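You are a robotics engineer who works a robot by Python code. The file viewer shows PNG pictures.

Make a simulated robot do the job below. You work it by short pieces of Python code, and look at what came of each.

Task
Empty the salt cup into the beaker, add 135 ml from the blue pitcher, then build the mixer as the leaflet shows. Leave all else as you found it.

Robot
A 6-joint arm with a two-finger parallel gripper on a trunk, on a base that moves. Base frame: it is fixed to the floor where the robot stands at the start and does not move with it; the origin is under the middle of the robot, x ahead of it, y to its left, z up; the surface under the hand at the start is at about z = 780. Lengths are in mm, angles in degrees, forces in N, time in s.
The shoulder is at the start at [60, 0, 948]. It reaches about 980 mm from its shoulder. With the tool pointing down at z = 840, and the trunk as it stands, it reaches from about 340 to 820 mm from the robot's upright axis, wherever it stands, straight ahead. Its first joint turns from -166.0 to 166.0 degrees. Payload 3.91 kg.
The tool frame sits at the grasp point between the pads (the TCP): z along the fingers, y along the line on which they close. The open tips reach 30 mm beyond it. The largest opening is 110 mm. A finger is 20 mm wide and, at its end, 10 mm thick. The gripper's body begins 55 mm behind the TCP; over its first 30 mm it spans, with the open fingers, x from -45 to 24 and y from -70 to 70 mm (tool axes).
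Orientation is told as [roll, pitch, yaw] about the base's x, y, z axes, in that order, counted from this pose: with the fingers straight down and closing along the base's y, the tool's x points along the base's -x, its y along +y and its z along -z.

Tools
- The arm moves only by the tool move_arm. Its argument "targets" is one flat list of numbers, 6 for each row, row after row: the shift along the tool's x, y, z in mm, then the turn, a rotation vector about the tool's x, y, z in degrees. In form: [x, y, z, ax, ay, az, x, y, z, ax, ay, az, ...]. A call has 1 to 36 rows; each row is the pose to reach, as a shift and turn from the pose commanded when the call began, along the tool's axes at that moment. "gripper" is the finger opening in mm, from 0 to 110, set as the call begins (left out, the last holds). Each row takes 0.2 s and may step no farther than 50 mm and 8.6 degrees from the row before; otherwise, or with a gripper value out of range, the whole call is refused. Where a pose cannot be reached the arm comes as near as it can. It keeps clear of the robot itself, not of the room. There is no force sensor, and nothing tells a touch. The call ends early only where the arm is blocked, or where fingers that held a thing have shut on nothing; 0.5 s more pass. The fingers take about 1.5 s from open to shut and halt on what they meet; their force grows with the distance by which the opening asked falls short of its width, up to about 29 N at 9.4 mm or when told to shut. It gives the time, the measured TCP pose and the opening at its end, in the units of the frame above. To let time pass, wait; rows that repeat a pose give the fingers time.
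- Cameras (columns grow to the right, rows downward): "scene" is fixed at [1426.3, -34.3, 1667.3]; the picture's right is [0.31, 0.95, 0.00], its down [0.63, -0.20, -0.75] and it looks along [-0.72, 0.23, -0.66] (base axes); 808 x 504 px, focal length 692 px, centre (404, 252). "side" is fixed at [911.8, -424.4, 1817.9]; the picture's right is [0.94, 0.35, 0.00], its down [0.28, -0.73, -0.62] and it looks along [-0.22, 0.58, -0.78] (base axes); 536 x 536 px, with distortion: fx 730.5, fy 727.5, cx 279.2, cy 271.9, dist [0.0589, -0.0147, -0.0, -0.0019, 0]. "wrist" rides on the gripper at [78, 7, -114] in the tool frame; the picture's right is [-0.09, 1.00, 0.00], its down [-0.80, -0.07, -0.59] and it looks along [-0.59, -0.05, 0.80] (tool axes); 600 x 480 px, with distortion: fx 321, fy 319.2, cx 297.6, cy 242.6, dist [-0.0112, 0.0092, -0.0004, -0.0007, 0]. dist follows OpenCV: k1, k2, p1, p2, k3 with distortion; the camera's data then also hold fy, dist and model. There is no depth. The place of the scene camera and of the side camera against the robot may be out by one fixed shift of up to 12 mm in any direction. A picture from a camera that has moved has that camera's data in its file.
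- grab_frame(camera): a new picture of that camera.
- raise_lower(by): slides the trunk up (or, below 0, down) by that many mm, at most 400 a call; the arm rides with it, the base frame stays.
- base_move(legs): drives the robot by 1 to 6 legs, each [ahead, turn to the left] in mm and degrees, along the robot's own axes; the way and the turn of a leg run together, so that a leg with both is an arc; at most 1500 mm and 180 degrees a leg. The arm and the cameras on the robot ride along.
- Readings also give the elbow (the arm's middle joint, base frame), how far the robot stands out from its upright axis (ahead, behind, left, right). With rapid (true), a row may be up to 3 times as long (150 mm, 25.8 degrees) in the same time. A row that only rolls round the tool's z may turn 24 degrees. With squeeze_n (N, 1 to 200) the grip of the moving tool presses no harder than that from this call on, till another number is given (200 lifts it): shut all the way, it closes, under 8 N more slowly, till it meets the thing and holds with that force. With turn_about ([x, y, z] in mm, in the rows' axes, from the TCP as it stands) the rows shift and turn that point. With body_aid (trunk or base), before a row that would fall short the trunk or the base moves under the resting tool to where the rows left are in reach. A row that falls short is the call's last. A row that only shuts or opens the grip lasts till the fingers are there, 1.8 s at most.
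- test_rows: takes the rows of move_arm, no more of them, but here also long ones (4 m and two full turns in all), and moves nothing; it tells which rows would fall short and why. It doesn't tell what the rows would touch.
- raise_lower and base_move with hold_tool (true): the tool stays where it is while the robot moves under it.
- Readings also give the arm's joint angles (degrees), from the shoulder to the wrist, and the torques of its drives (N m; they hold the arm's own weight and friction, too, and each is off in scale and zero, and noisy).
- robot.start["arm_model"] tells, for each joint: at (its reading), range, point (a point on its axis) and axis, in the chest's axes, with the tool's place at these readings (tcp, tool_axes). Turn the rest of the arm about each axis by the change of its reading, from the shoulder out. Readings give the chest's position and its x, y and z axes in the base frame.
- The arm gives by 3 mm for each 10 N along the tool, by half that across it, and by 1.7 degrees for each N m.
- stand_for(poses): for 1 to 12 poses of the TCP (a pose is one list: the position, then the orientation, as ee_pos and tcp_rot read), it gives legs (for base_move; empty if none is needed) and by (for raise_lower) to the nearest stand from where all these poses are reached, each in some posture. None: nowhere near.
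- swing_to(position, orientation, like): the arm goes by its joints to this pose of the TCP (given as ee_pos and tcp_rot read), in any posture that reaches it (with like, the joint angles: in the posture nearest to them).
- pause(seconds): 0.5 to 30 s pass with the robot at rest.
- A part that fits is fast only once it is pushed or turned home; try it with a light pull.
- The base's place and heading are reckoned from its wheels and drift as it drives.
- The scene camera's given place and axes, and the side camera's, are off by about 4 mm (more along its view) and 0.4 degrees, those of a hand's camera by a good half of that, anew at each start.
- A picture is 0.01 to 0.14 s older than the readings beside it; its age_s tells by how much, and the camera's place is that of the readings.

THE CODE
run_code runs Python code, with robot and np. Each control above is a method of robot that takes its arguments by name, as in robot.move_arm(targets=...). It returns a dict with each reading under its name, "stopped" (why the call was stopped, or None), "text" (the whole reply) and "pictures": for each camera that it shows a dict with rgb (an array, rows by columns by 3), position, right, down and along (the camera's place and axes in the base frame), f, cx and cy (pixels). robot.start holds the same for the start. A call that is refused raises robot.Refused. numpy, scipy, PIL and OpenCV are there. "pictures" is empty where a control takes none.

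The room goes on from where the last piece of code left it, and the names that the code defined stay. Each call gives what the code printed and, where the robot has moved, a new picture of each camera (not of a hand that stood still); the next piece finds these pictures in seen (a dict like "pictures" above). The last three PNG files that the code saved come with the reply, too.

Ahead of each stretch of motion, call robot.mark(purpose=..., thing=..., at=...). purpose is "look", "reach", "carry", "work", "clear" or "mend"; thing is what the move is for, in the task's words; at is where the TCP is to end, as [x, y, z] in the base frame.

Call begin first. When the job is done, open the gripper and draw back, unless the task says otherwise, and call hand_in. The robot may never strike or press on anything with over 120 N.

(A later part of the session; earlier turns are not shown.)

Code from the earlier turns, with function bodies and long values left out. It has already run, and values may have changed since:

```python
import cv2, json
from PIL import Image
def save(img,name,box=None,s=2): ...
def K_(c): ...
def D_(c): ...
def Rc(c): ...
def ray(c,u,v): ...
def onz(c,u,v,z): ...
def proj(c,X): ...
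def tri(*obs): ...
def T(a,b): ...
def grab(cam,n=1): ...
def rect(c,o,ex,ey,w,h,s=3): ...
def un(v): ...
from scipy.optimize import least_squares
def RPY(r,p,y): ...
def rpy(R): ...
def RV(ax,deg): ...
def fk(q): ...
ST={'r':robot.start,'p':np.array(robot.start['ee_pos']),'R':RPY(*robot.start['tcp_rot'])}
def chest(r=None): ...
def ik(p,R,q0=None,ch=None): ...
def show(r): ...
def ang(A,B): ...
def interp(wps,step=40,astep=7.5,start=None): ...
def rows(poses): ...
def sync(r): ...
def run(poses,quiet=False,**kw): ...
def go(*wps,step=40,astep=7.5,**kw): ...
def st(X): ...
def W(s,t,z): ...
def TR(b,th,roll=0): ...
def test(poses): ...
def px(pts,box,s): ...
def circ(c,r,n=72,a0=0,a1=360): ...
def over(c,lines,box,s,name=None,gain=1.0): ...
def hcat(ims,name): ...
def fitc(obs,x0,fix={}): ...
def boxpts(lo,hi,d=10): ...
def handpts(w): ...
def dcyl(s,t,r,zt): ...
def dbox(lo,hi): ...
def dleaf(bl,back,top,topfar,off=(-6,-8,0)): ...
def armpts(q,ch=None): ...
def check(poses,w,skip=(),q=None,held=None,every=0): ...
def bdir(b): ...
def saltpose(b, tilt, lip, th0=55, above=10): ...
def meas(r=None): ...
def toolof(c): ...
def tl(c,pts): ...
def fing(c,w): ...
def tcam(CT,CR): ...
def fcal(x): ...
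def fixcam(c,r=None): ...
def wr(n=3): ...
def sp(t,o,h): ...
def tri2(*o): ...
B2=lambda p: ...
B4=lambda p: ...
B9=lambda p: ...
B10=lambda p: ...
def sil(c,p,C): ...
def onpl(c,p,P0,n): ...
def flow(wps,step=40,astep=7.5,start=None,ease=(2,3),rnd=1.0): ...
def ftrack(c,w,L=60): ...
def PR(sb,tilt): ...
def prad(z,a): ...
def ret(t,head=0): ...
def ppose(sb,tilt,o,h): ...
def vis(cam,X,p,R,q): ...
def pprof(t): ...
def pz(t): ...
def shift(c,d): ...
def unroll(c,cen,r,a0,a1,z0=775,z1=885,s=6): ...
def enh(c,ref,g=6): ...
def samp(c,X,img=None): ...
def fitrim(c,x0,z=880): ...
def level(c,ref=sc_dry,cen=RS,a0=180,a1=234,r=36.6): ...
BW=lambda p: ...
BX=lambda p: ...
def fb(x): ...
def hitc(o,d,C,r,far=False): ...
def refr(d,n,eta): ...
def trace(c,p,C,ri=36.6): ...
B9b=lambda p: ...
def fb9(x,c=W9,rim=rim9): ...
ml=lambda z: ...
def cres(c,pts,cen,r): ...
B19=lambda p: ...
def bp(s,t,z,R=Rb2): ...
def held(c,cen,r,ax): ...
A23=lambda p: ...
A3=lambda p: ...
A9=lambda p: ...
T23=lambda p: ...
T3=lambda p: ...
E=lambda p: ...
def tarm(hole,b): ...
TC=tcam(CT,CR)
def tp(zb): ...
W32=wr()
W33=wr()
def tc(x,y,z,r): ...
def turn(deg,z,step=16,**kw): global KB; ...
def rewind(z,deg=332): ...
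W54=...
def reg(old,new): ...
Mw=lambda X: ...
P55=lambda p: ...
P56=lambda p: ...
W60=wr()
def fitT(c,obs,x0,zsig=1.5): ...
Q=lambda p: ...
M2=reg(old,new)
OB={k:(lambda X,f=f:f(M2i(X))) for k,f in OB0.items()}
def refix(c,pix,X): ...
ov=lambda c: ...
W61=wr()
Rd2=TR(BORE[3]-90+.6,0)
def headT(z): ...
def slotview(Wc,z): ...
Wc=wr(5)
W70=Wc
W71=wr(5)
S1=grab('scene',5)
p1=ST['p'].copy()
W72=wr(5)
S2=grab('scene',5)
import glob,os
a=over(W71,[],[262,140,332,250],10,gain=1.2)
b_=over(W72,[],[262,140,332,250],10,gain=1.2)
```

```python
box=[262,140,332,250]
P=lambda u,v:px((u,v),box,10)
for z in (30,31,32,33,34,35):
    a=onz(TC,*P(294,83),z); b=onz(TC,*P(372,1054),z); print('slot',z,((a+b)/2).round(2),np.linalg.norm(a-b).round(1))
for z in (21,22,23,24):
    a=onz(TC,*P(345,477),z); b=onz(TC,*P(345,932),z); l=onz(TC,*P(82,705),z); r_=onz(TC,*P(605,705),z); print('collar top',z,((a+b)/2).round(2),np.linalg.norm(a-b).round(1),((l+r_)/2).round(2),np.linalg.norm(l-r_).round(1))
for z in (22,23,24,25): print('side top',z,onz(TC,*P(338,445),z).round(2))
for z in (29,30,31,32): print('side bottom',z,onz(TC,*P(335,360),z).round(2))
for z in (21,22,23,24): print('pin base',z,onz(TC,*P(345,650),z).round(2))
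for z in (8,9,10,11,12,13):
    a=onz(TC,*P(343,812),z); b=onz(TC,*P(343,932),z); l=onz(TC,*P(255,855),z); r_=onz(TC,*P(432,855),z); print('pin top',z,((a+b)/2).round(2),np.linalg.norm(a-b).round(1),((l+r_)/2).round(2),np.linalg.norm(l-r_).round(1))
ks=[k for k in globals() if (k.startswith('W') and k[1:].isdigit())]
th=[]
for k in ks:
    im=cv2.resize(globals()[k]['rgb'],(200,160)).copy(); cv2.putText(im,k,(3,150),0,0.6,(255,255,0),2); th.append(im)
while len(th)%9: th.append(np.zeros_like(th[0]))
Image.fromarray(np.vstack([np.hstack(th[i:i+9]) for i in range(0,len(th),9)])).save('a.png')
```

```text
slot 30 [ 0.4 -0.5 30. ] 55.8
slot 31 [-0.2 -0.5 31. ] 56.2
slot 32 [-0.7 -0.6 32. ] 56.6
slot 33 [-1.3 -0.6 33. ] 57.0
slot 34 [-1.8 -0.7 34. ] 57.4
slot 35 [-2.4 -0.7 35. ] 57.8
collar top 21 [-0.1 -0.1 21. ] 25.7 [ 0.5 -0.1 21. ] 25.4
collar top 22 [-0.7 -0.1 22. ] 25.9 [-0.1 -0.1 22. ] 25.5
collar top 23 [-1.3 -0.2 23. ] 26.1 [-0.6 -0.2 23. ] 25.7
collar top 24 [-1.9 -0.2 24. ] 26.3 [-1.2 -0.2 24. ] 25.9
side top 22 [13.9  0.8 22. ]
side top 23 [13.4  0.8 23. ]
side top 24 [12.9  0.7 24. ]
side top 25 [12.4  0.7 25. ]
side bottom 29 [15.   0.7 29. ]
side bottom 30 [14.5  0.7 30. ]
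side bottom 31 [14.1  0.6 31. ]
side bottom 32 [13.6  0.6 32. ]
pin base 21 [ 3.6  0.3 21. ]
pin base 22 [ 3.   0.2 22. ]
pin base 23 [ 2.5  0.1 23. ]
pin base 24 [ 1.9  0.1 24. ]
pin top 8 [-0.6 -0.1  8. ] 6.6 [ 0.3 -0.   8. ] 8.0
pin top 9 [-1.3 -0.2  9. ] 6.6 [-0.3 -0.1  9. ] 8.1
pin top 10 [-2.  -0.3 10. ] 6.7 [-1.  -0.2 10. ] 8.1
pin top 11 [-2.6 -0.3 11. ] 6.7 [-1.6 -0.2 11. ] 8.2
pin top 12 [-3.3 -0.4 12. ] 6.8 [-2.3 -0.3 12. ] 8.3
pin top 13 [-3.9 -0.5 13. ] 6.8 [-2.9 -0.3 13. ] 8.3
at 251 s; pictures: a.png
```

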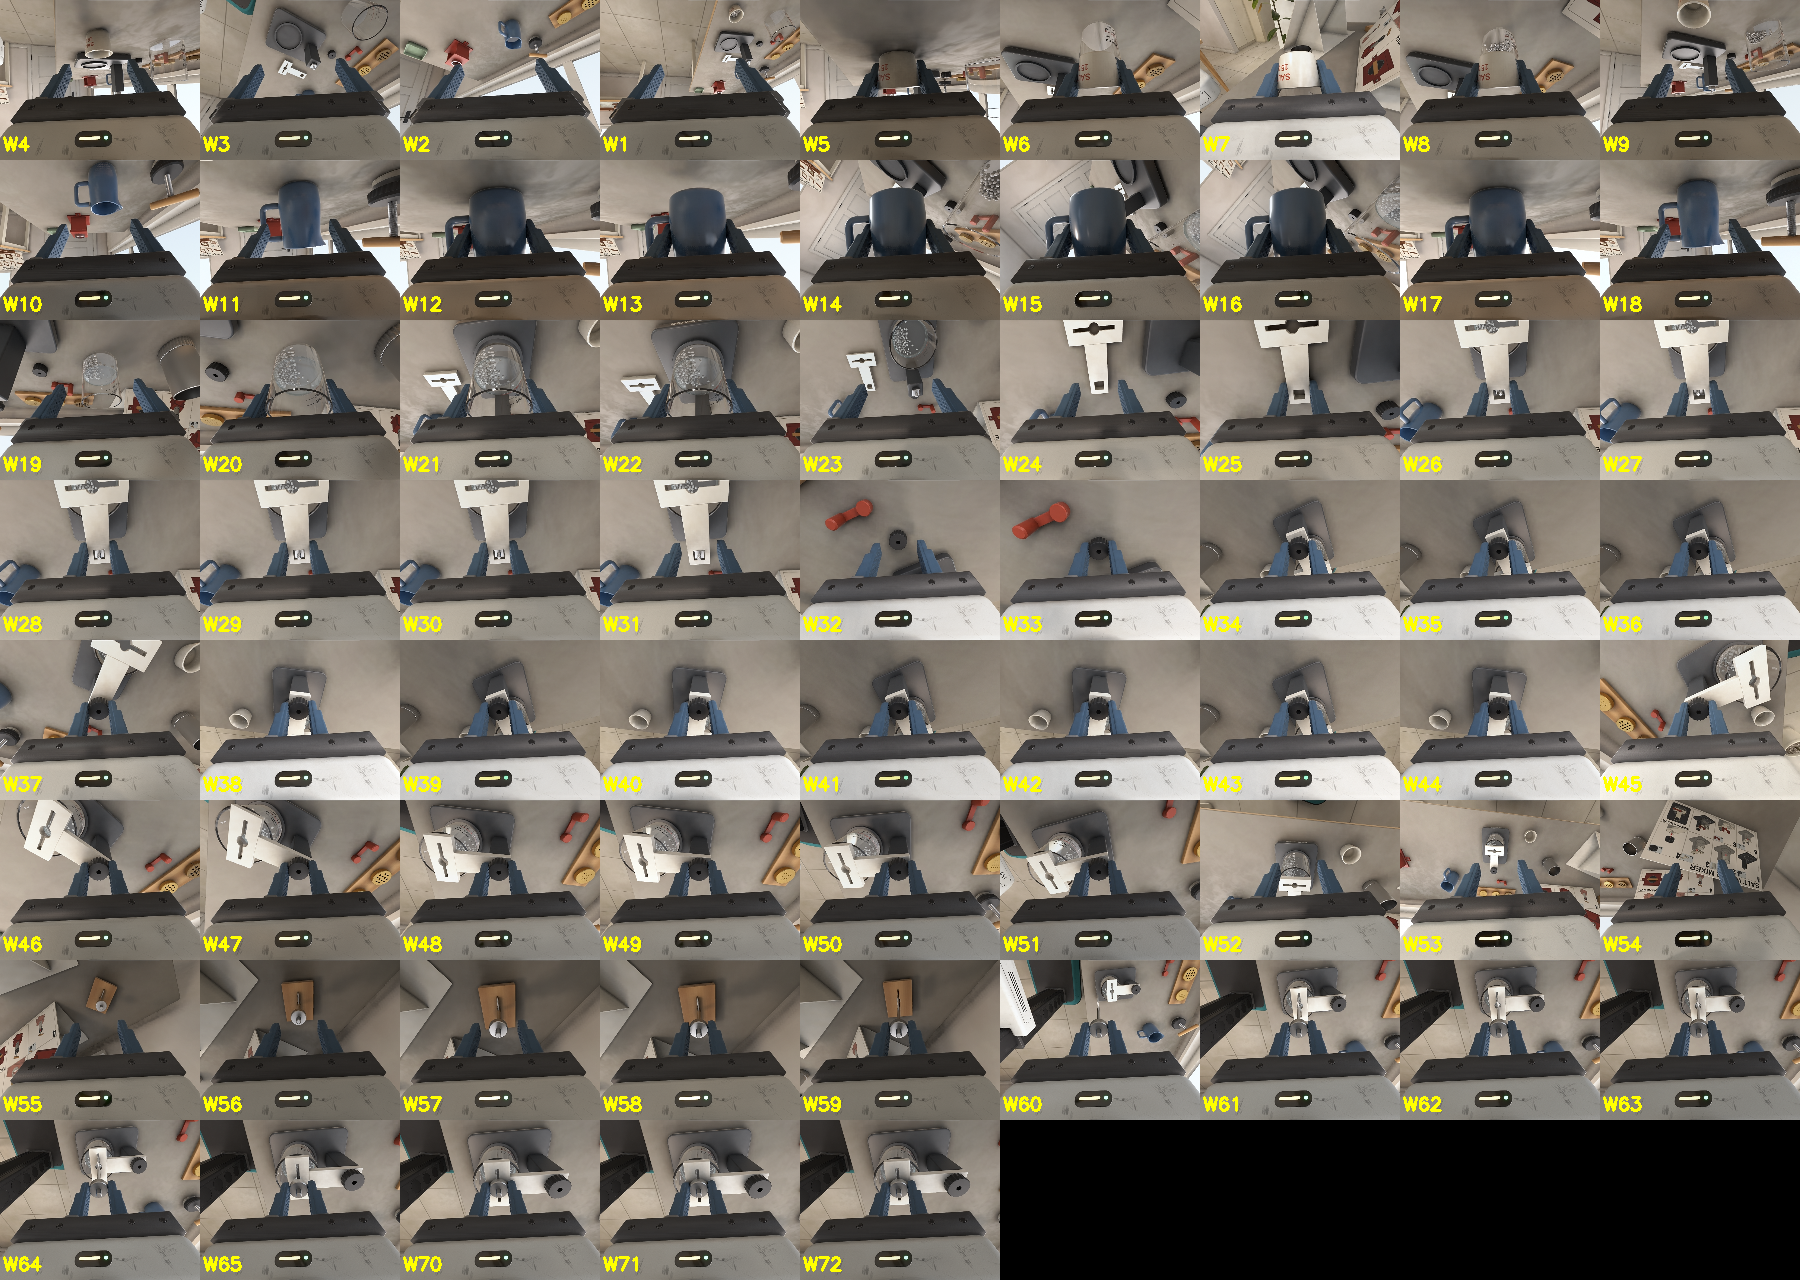

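```python
im=W54['rgb']
src=np.float32([[548,118],[180,-20],[105,175],[470,330]])
save(im,'c.png',None,2)
M=cv2.getRotationMatrix2D((330,140),180+19,4.0); M[:,2]+=np.array([850-330,600-140])
o=cv2.warpAffine(im,M,(1700,1200),flags=cv2.INTER_CUBIC)
o=np.clip(o.astype(float)*1.4,0,255).astype(np.uint8)
Image.fromarray(o).save('a.png')
```

```text
at 251 s; pictures: c.png, a.png
```

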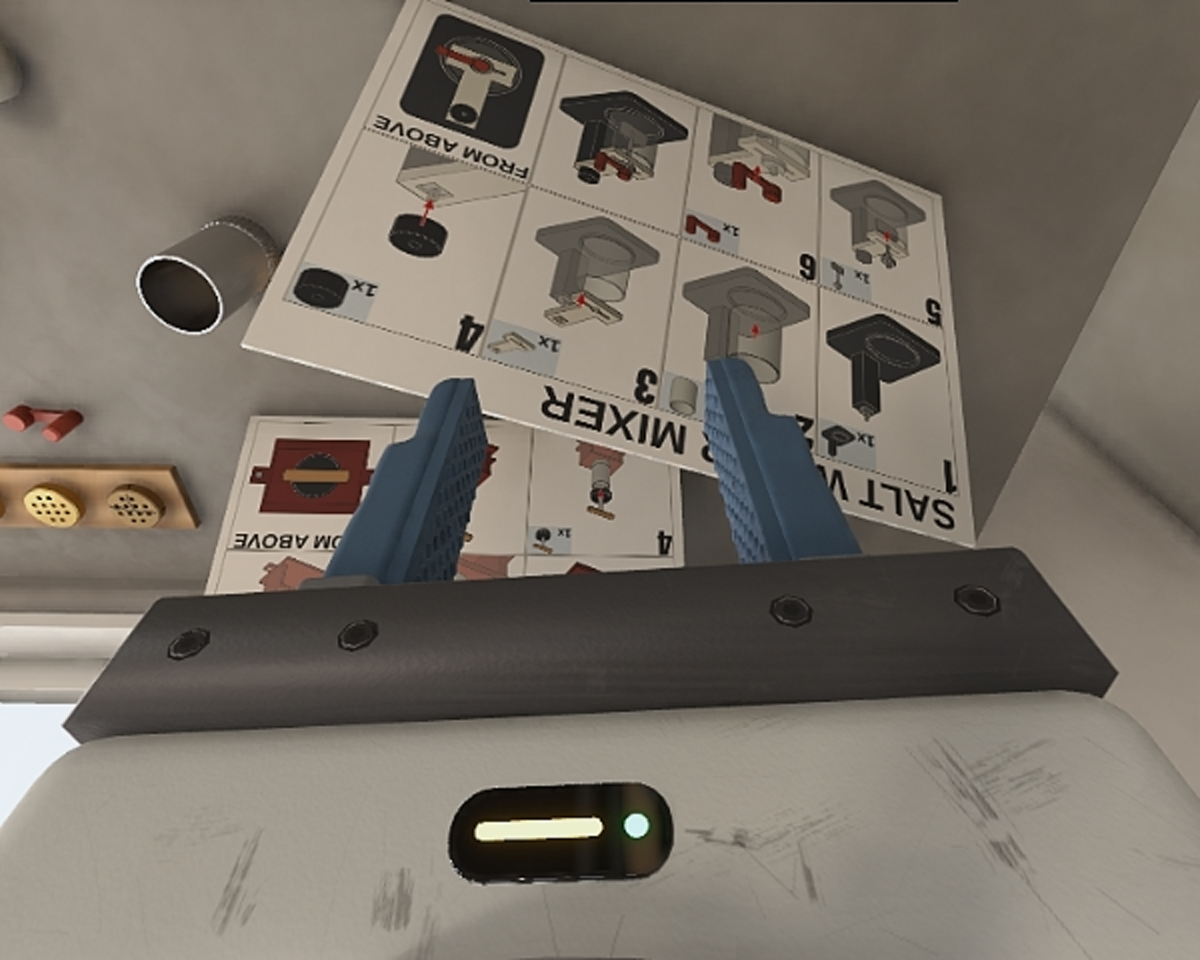

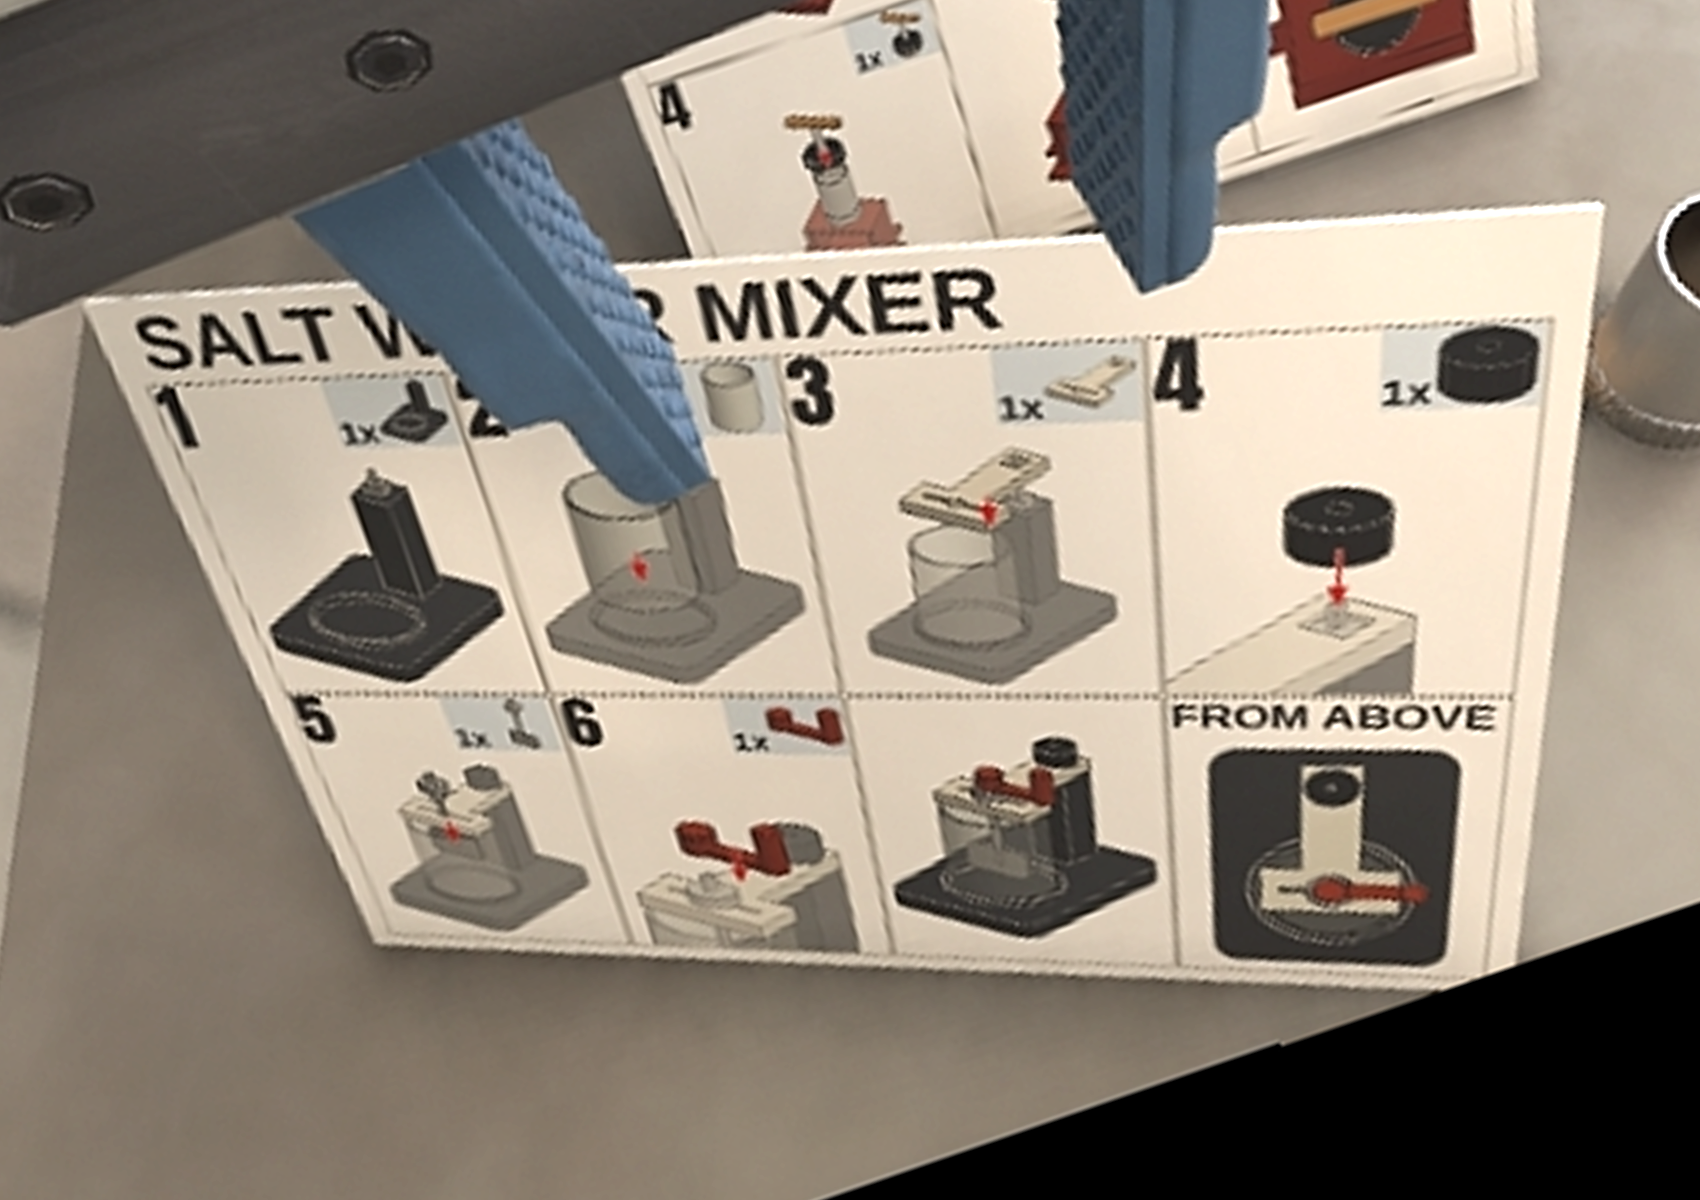

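```python
pb=W(655.4,512.5,0)
def Z(p,z): q=np.array(p,float); q[2]=z; return q
robot.mark(purpose='work',thing='paddle',at=[float(x) for x in Z(pb,946.5)])
poses=flow([(Z(pb,962.5),Rd2,8)],ease=(0,1))
poses+=flow([(Z(pb,937.5),Rd2,6)],ease=(1,2),start=poses[-1])
r=run(poses)
W73=wr(5); S3=grab('scene',5)
a=over(W71,[tl(W71,tc(0,0,21.5,14))],[200,110,400,310],4); b_=over(W73,[tl(W73,tc(0,0,21.5,14))],[200,110,400,310],4); hcat([a,b_],'a.png')
hcat([over(S1,[],[195,380,275,460],9),over(S3,[],[195,380,275,460],9)],'b.png')
```

```text
t 253.4 pos [827.8, -76.5, 945.5] rot [0.0, -0.1, -38.8] w 26.8 stop None 
 q [93.0, 35.8, 0.0, 119.3, -0.3, 25.0, 78.6] tq [-3.73, -7.42, 0.61, -2.12, 0.15, -0.96, 0.28]
 cam-derived [653.8 511.5 945.1] [  0.1  -0.  -38.8] reading [654.6 512.5 945.5] [  0.   -0.1 -38.8] cmd [655.4 512.5 937.5] [  0.   0. -39.]
at 253 s; pictures: scene, wrist, side, a.png, b.png
```

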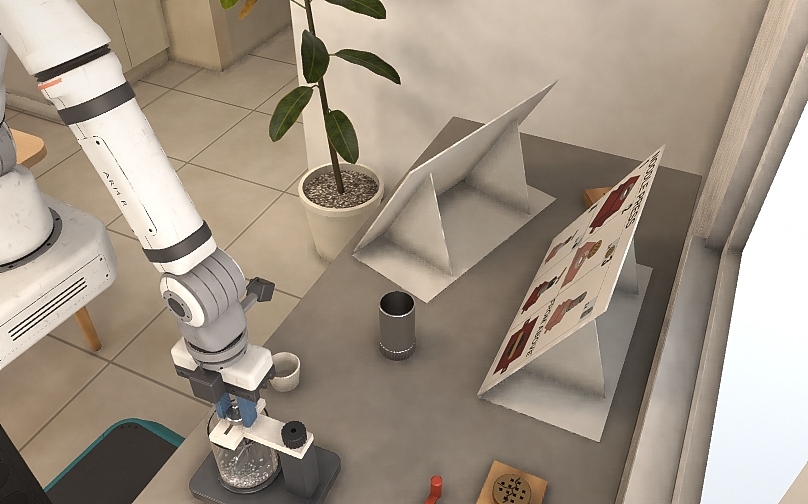

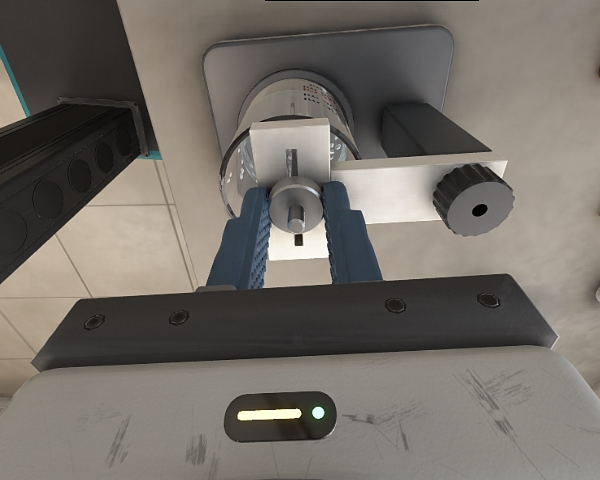

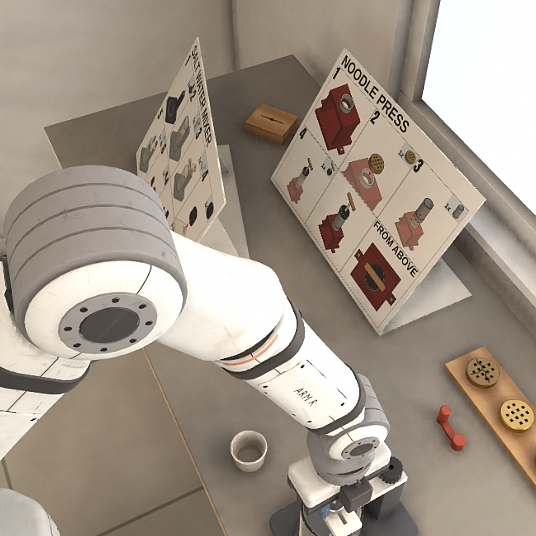

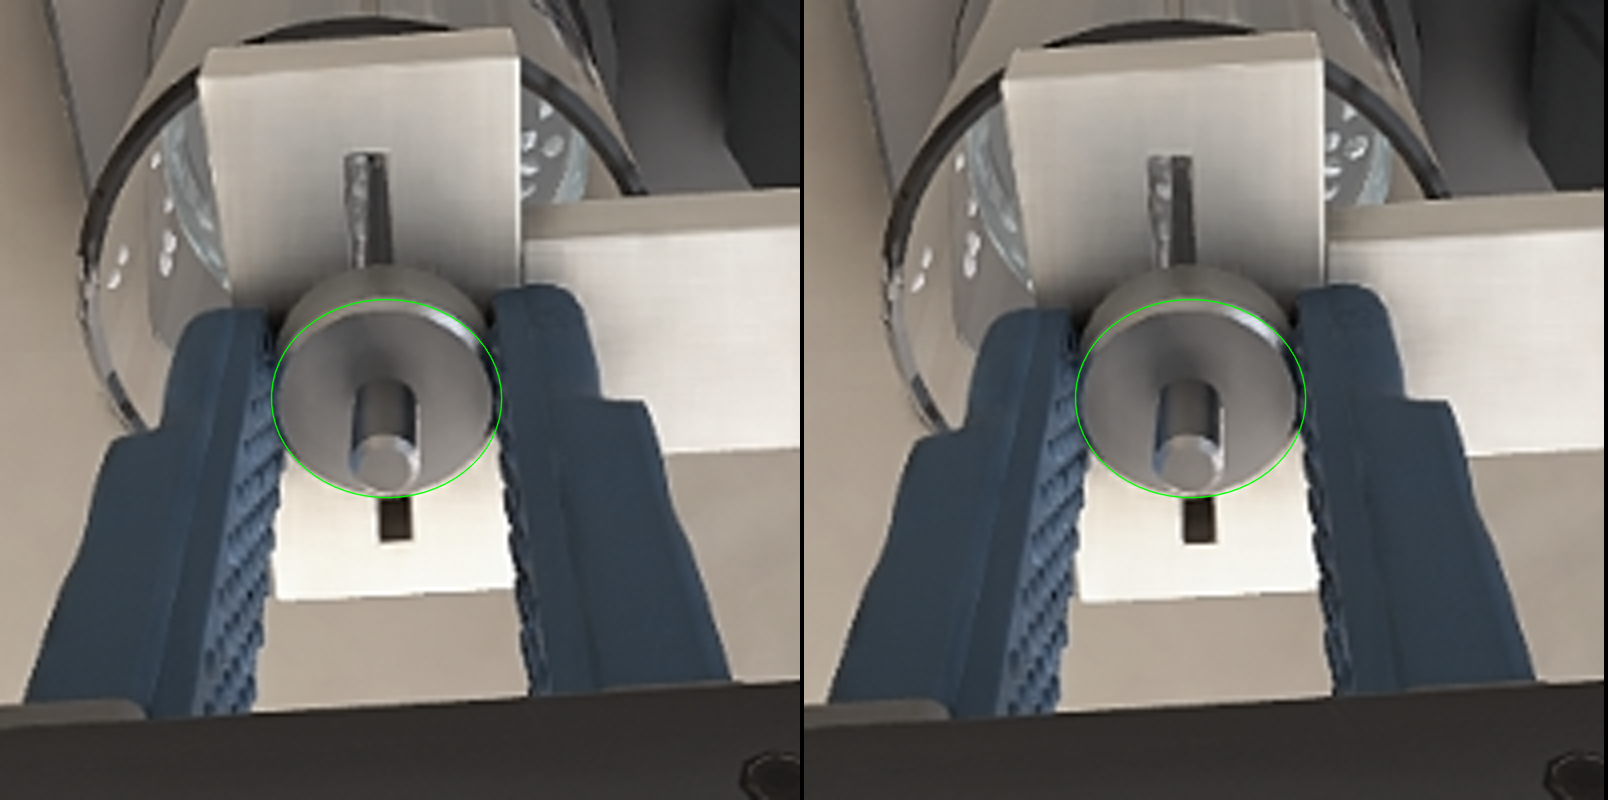

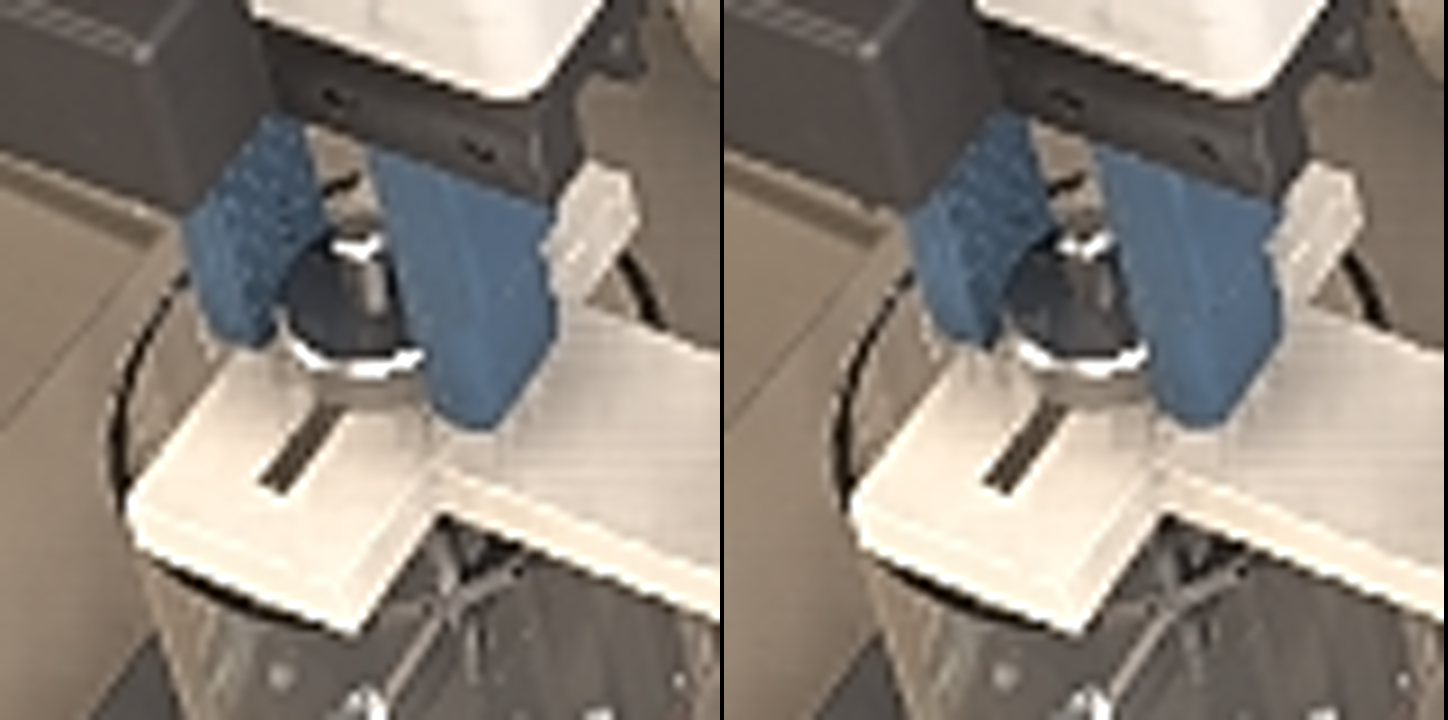

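```python
robot.mark(purpose='work',thing='paddle',at=[float(x) for x in Z(pb,948.2)])
r=run(flow([(Z(pb,948.2),Rd2,5)],ease=(0,2)))
W74=wr(5); S4=grab('scene',5)
a=over(W73,[],[262,140,332,250],8,gain=1.2); b_=over(W74,[],[262,140,332,250],8,gain=1.2); hcat([a,b_],'a.png')
hcat([over(S3,[],[195,380,275,460],9),over(S4,[],[195,380,275,460],9)],'b.png')
```

```text
t 254.4 pos [828.2, -76.3, 946.1] rot [0.0, -0.3, -38.7] w 26.8 stop None 
 q [93.0, 35.3, 0.0, 119.7, -0.7, 24.9, 79.1] tq [-2.92, -18.93, 0.62, -5.57, 0.2, -0.33, 0.24]
 cam-derived [653.4 510.9 945.7] [  0.   -0.2 -38.7] reading [654.7 512.9 946.1] [ -0.   -0.3 -38.7] cmd [655.4 512.5 948.2] [  0.   0. -39.]
at 255 s; pictures: scene, wrist, side, a.png, b.png
```

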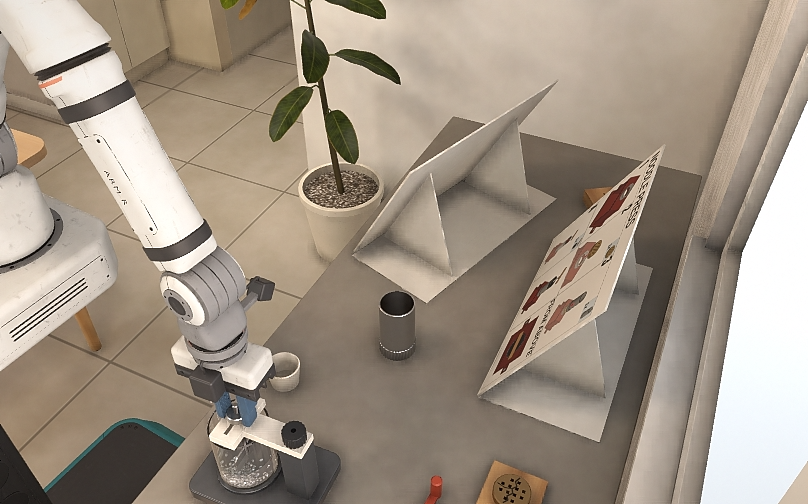

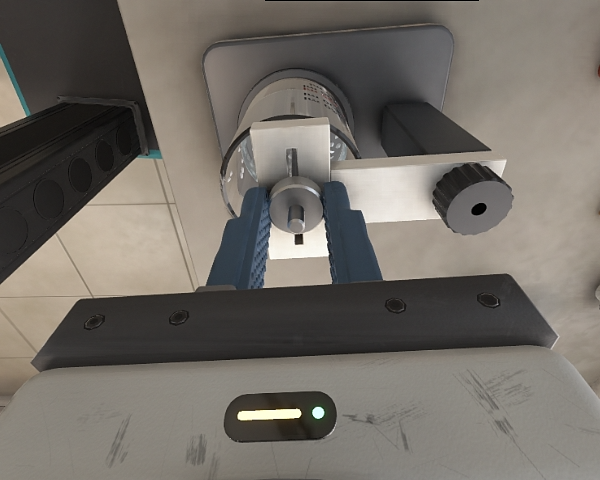

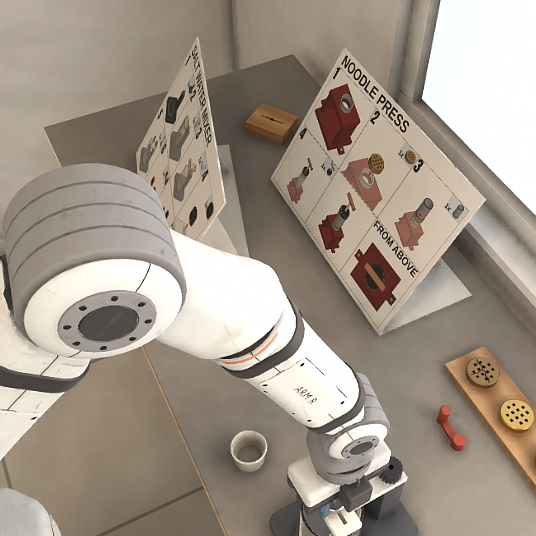

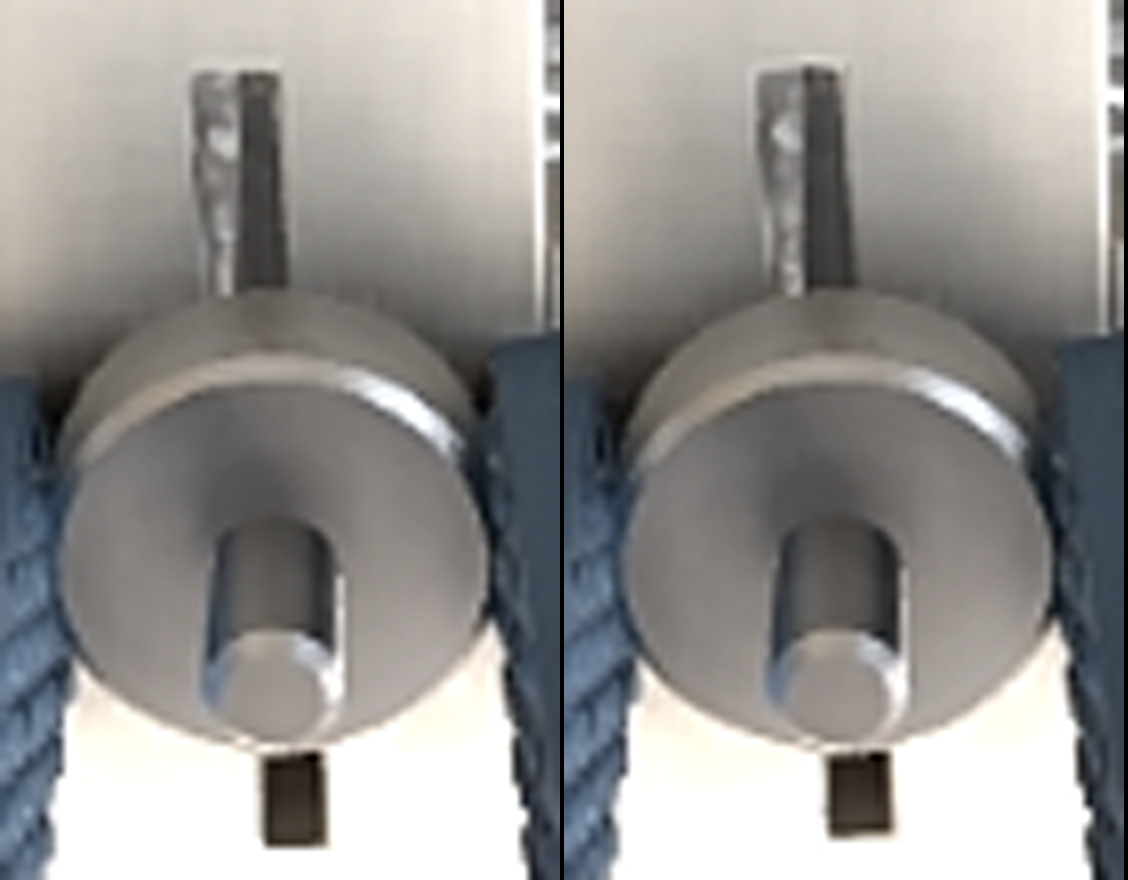

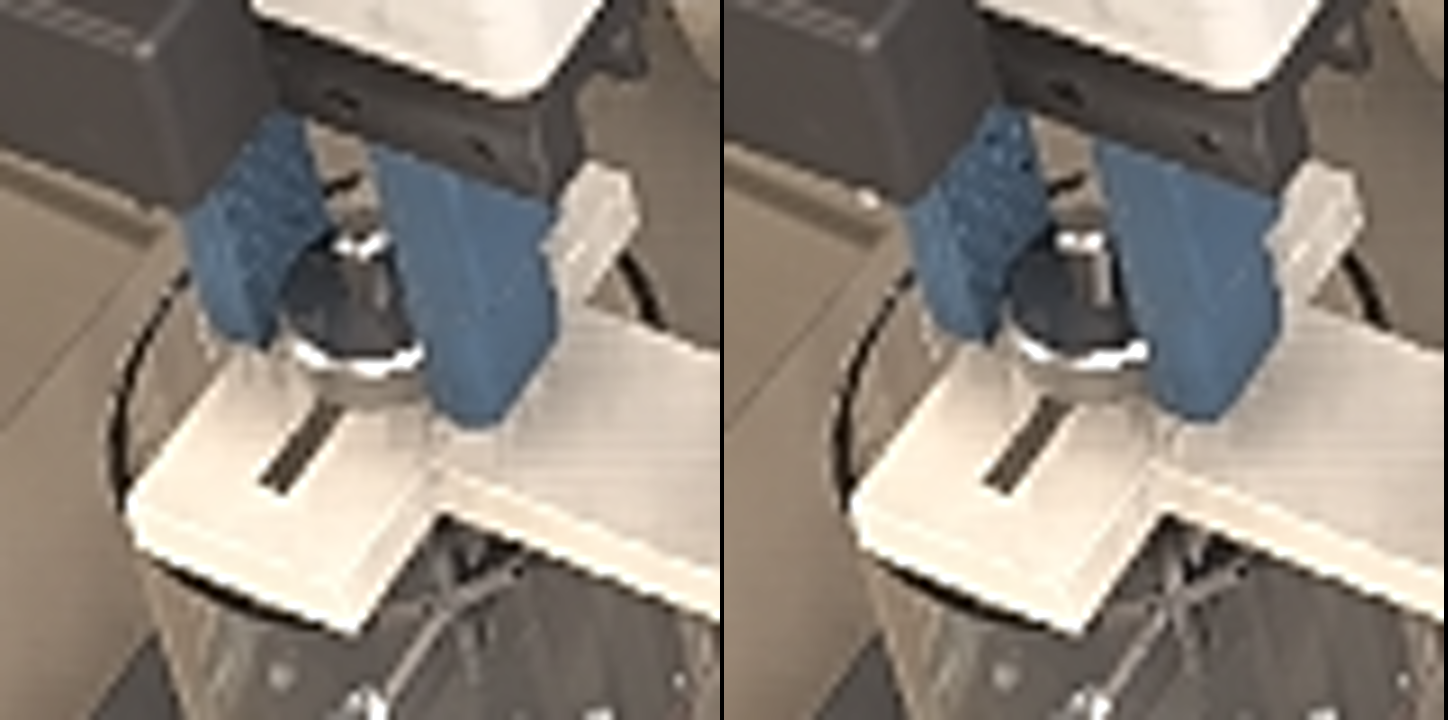

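```python
a=over(W32,[],[65,55,225,165],5,gain=1.4); b_=over(W33,[],[25,55,225,185],5,gain=1.4); hcat([a,b_],'a.png')
hcat([over(W61,[],[510,0,590,80],8,gain=1.2),over(W60,[],[470,0,550,80],8,gain=1.2)],'b.png')
print(OB.keys())
```

```text
dict_keys(['table', 'tube', 'post', 'plate', 'plunger', 'board', 'crank', 'leaf1', 'leaf2', 'salt', 'pitcher', 'beaker', 'stud', 'T', 'T2', 'knob'])
at 255 s; pictures: a.png, b.png
```

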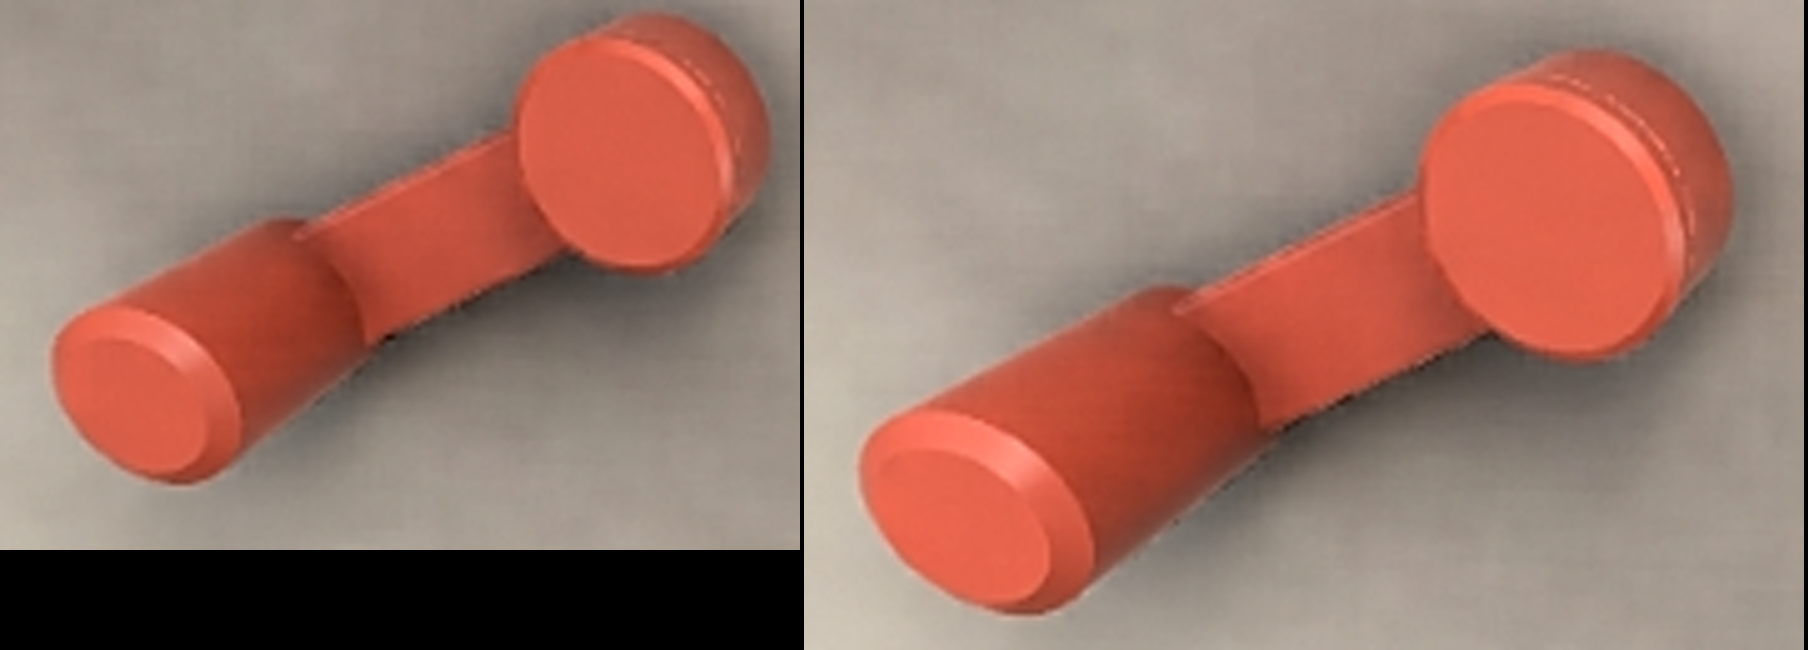

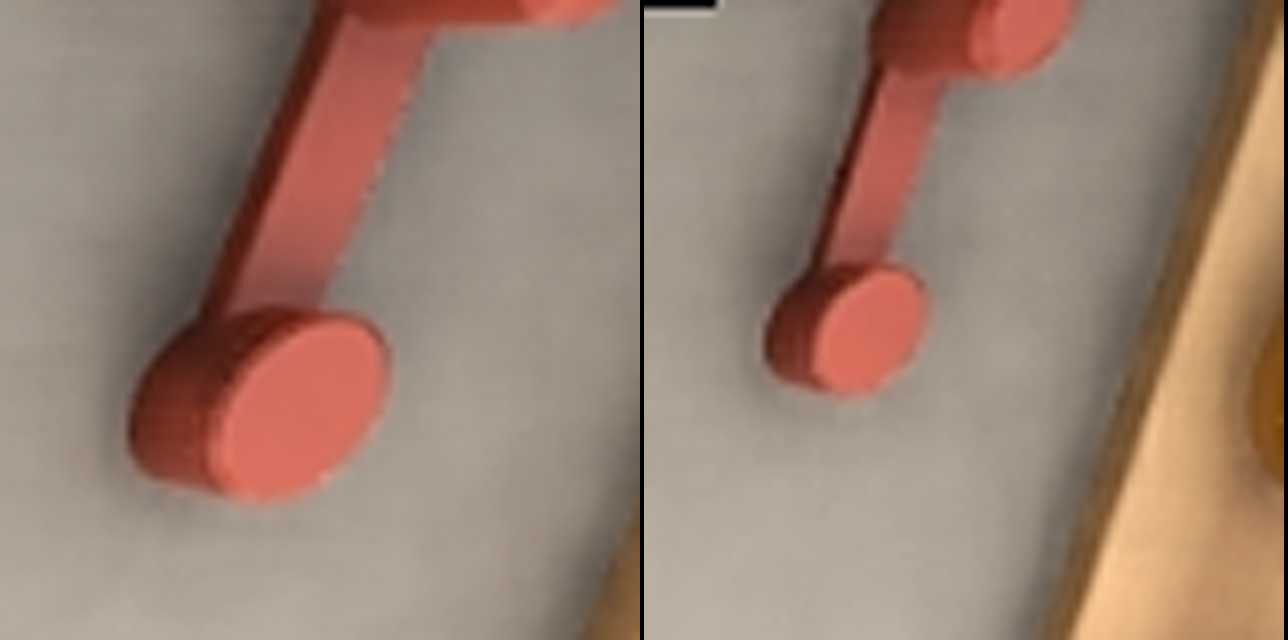

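```python
b33=[25,55,225,185]
Q=lambda L:np.array([px((u-804,v),b33,5) for u,v in L])
hubtop=Q([(1421,200),(1440,125),(1520,84),(1600,105),(1660,165),(1688,250),(1665,320),(1580,361),(1490,322),(1440,265)])
hubbot=Q([(1595,50),(1660,70),(1710,125),(1732,190),(1722,240)])
hantop=Q([(860,470),(885,422),(935,408),(1010,432),(1070,490),(1095,555),(1075,598),(1025,616),(940,590),(885,535)])
hanbot=Q([(1165,285),(1190,290)])
def f(x):
    hs,ht,hz,hr,gs,gt,gz,gr=x
    return np.r_[cres(W33,hubtop,W(hs,ht,hz),hr),cres(W33,hubbot,W(hs,ht,780.3),hr),cres(W33,hantop,W(gs,gt,gz),gr),cres(W33,hanbot,W(gs,gt,780.3),gr)]
s=least_squares(f,[626,767,797,11,582,770,812,9]); print(s.x.round(1),np.abs(s.fun).max())
CRK=s.x
print(M2(CRK[:3]),M2(CRK[4:7]),np.hypot(*(CRK[4:6]-CRK[:2])),np.degrees(np.arctan2(*(M2(CRK[4:7])-M2(CRK[:3]))[0,1::-1])))
print(st(onz(W61,*px((302,405),[510,0,590,80],8),CRK[2]+1)),st(onz(W60,*px((871-644,328),[470,0,550,80],8),CRK[2]+1)))
print(st(onz(W61,*px((385,30),[510,0,590,80],8),787)),st(onz(W61,*px((275,303),[510,0,590,80],8),787)))
```

```text
[623.6 763.6 796.7   9.8 579.5 766.1 813.3   7.9] 0.718596294119885
[[612.5 755.3 796.7]] [[568.3 757.4 813.3]] 44.242339224667646 177.32984768200447
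[611.5 755.2 797.7] [611.6 756.4 797.7]
[574.9 755.1 787. ] [601.6 754.2 787. ]
at 255 s; pictures: none, as the robot has not moved
```

```python
HUB=W(612,755.5,0); Rk=TR(177.5,0)
s0=(Z(pb,945.3),Rd2)
path=flow([(Z(pb,990),Rd2,18),(W(645,570,1010),TR(60,0),30,8.3),(W(618,725,985),TR(135,0),30,8.3),(Z(HUB,900),TR(172,0),25,8.3),(Z(HUB,850),Rk,20,8.3)],start=s0)
check(path,46); test(path[:36]) if False else None
print(len(path))
```

```text
n 29 ikerr 0.0 qmin [ 87.1  30.4   0.   61.1  -0.1  25.4 -88.6] qmax [ 93.2  69.9   0.  119.6  -0.   53.1  78.5] maxstep [0.4 2.6 0.  4.3 0.  2.2 7.9]
{('post', 'fing'): (32.5, 0), ('beaker', 'fing'): (18.8, 0), ('T', 'fing'): (3.8, 0), ('T2', 'fing'): (3.8, 0), ('knob', 'fing'): (31.6, 0), ('board', 'fing'): (19.5, 28), ('crank', 'fing'): (5.8, 28)}
29
at 255 s; pictures: none, as the robot has not moved
```

```python
robot.mark(purpose='carry',thing='paddle',at=[float(x) for x in Z(pb,945)])
r=run([(Z(pb,944.5),Rd2)])
W75=wr(5)
robot.mark(purpose='clear',thing='paddle',at=[float(x) for x in Z(pb,990)])
r=run([(ST['p'],ST['R'])],gripper=42)
W76=wr(5); S5=grab('scene',5)
path=flow([(Z(pb,990),Rd2,18),(W(645,570,1010),TR(60,0),30,8.3),(W(618,725,985),TR(135,0),30,8.3),(Z(HUB,900),TR(172,0),25,8.3),(Z(HUB,850),Rk,20,8.3)])
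robot.mark(purpose='reach',thing='crank',at=[float(x) for x in Z(HUB,850)])
r=run(path)
W77=wr(5); S6=grab('scene',5); D6=grab('side',5)
hcat([over(W75,[],[262,140,332,250],8,gain=1.2),over(W76,[],[262,140,332,250],8,gain=1.2)],'b.png')
over(W77,[circ(Z(HUB,797),10),circ(W(568.3,757.4,813.3),8)],[200,100,400,300],4,'a.png')
hcat([over(S6,[],[180,380,345,504],6),over(D6,[],[290,450,420,536],6)],'c.png')
```

```text
t 254.9 pos [827.9, -76.3, 945.3] rot [0.0, -0.2, -38.7] w 26.8 stop None 
 q [93.0, 35.6, 0.0, 119.6, -0.6, 24.8, 79.0] tq [-3.38, -15.0, 0.47, -3.77, 0.24, -0.52, 0.21]
 cam-derived [653.8 510.6 944.5] [ -0.   -0.1 -38.9] reading [654.5 512.7 945.3] [  0.   -0.2 -38.7] cmd [655.4 512.5 944.5] [  0.   0. -39.]
t 256.0 pos [827.5, -74.2, 944.9] rot [0.3, -0.2, -38.8] w 41.2 stop None 
 q [92.9, 35.6, 0.0, 119.4, -0.4, 24.7, 79.0] tq [-1.58, -14.75, 0.39, -1.83, -0.07, 0.72, 0.21]
 cam-derived [653.8 512.8 945. ] [  0.4  -0.3 -38.8] reading [652.8 513.9 944.9] [  0.3  -0.2 -38.8] cmd [655.4 512.5 944.5] [  0.   0. -39.]
t 262.4 pos [962.1, 130.6, 848.9] rot [-0.1, 0.0, 134.3] w 42.1 stop None 
 q [87.0, 69.9, 0.0, 61.2, -0.1, 48.8, -88.4] tq [-1.89, -25.68, 0.27, -6.7, -0.09, 0.01, 0.27]
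 cam-derived [607.4 754.1 847.2] [ -0.    0.1 134.2] reading [610.1 755.3 848.9] [ -0.1   0.  134.3] cmd [612.  755.5 850. ] [  0.    0.  134.2]
at 262 s; pictures: scene, wrist, side, b.png, a.png, c.png
```

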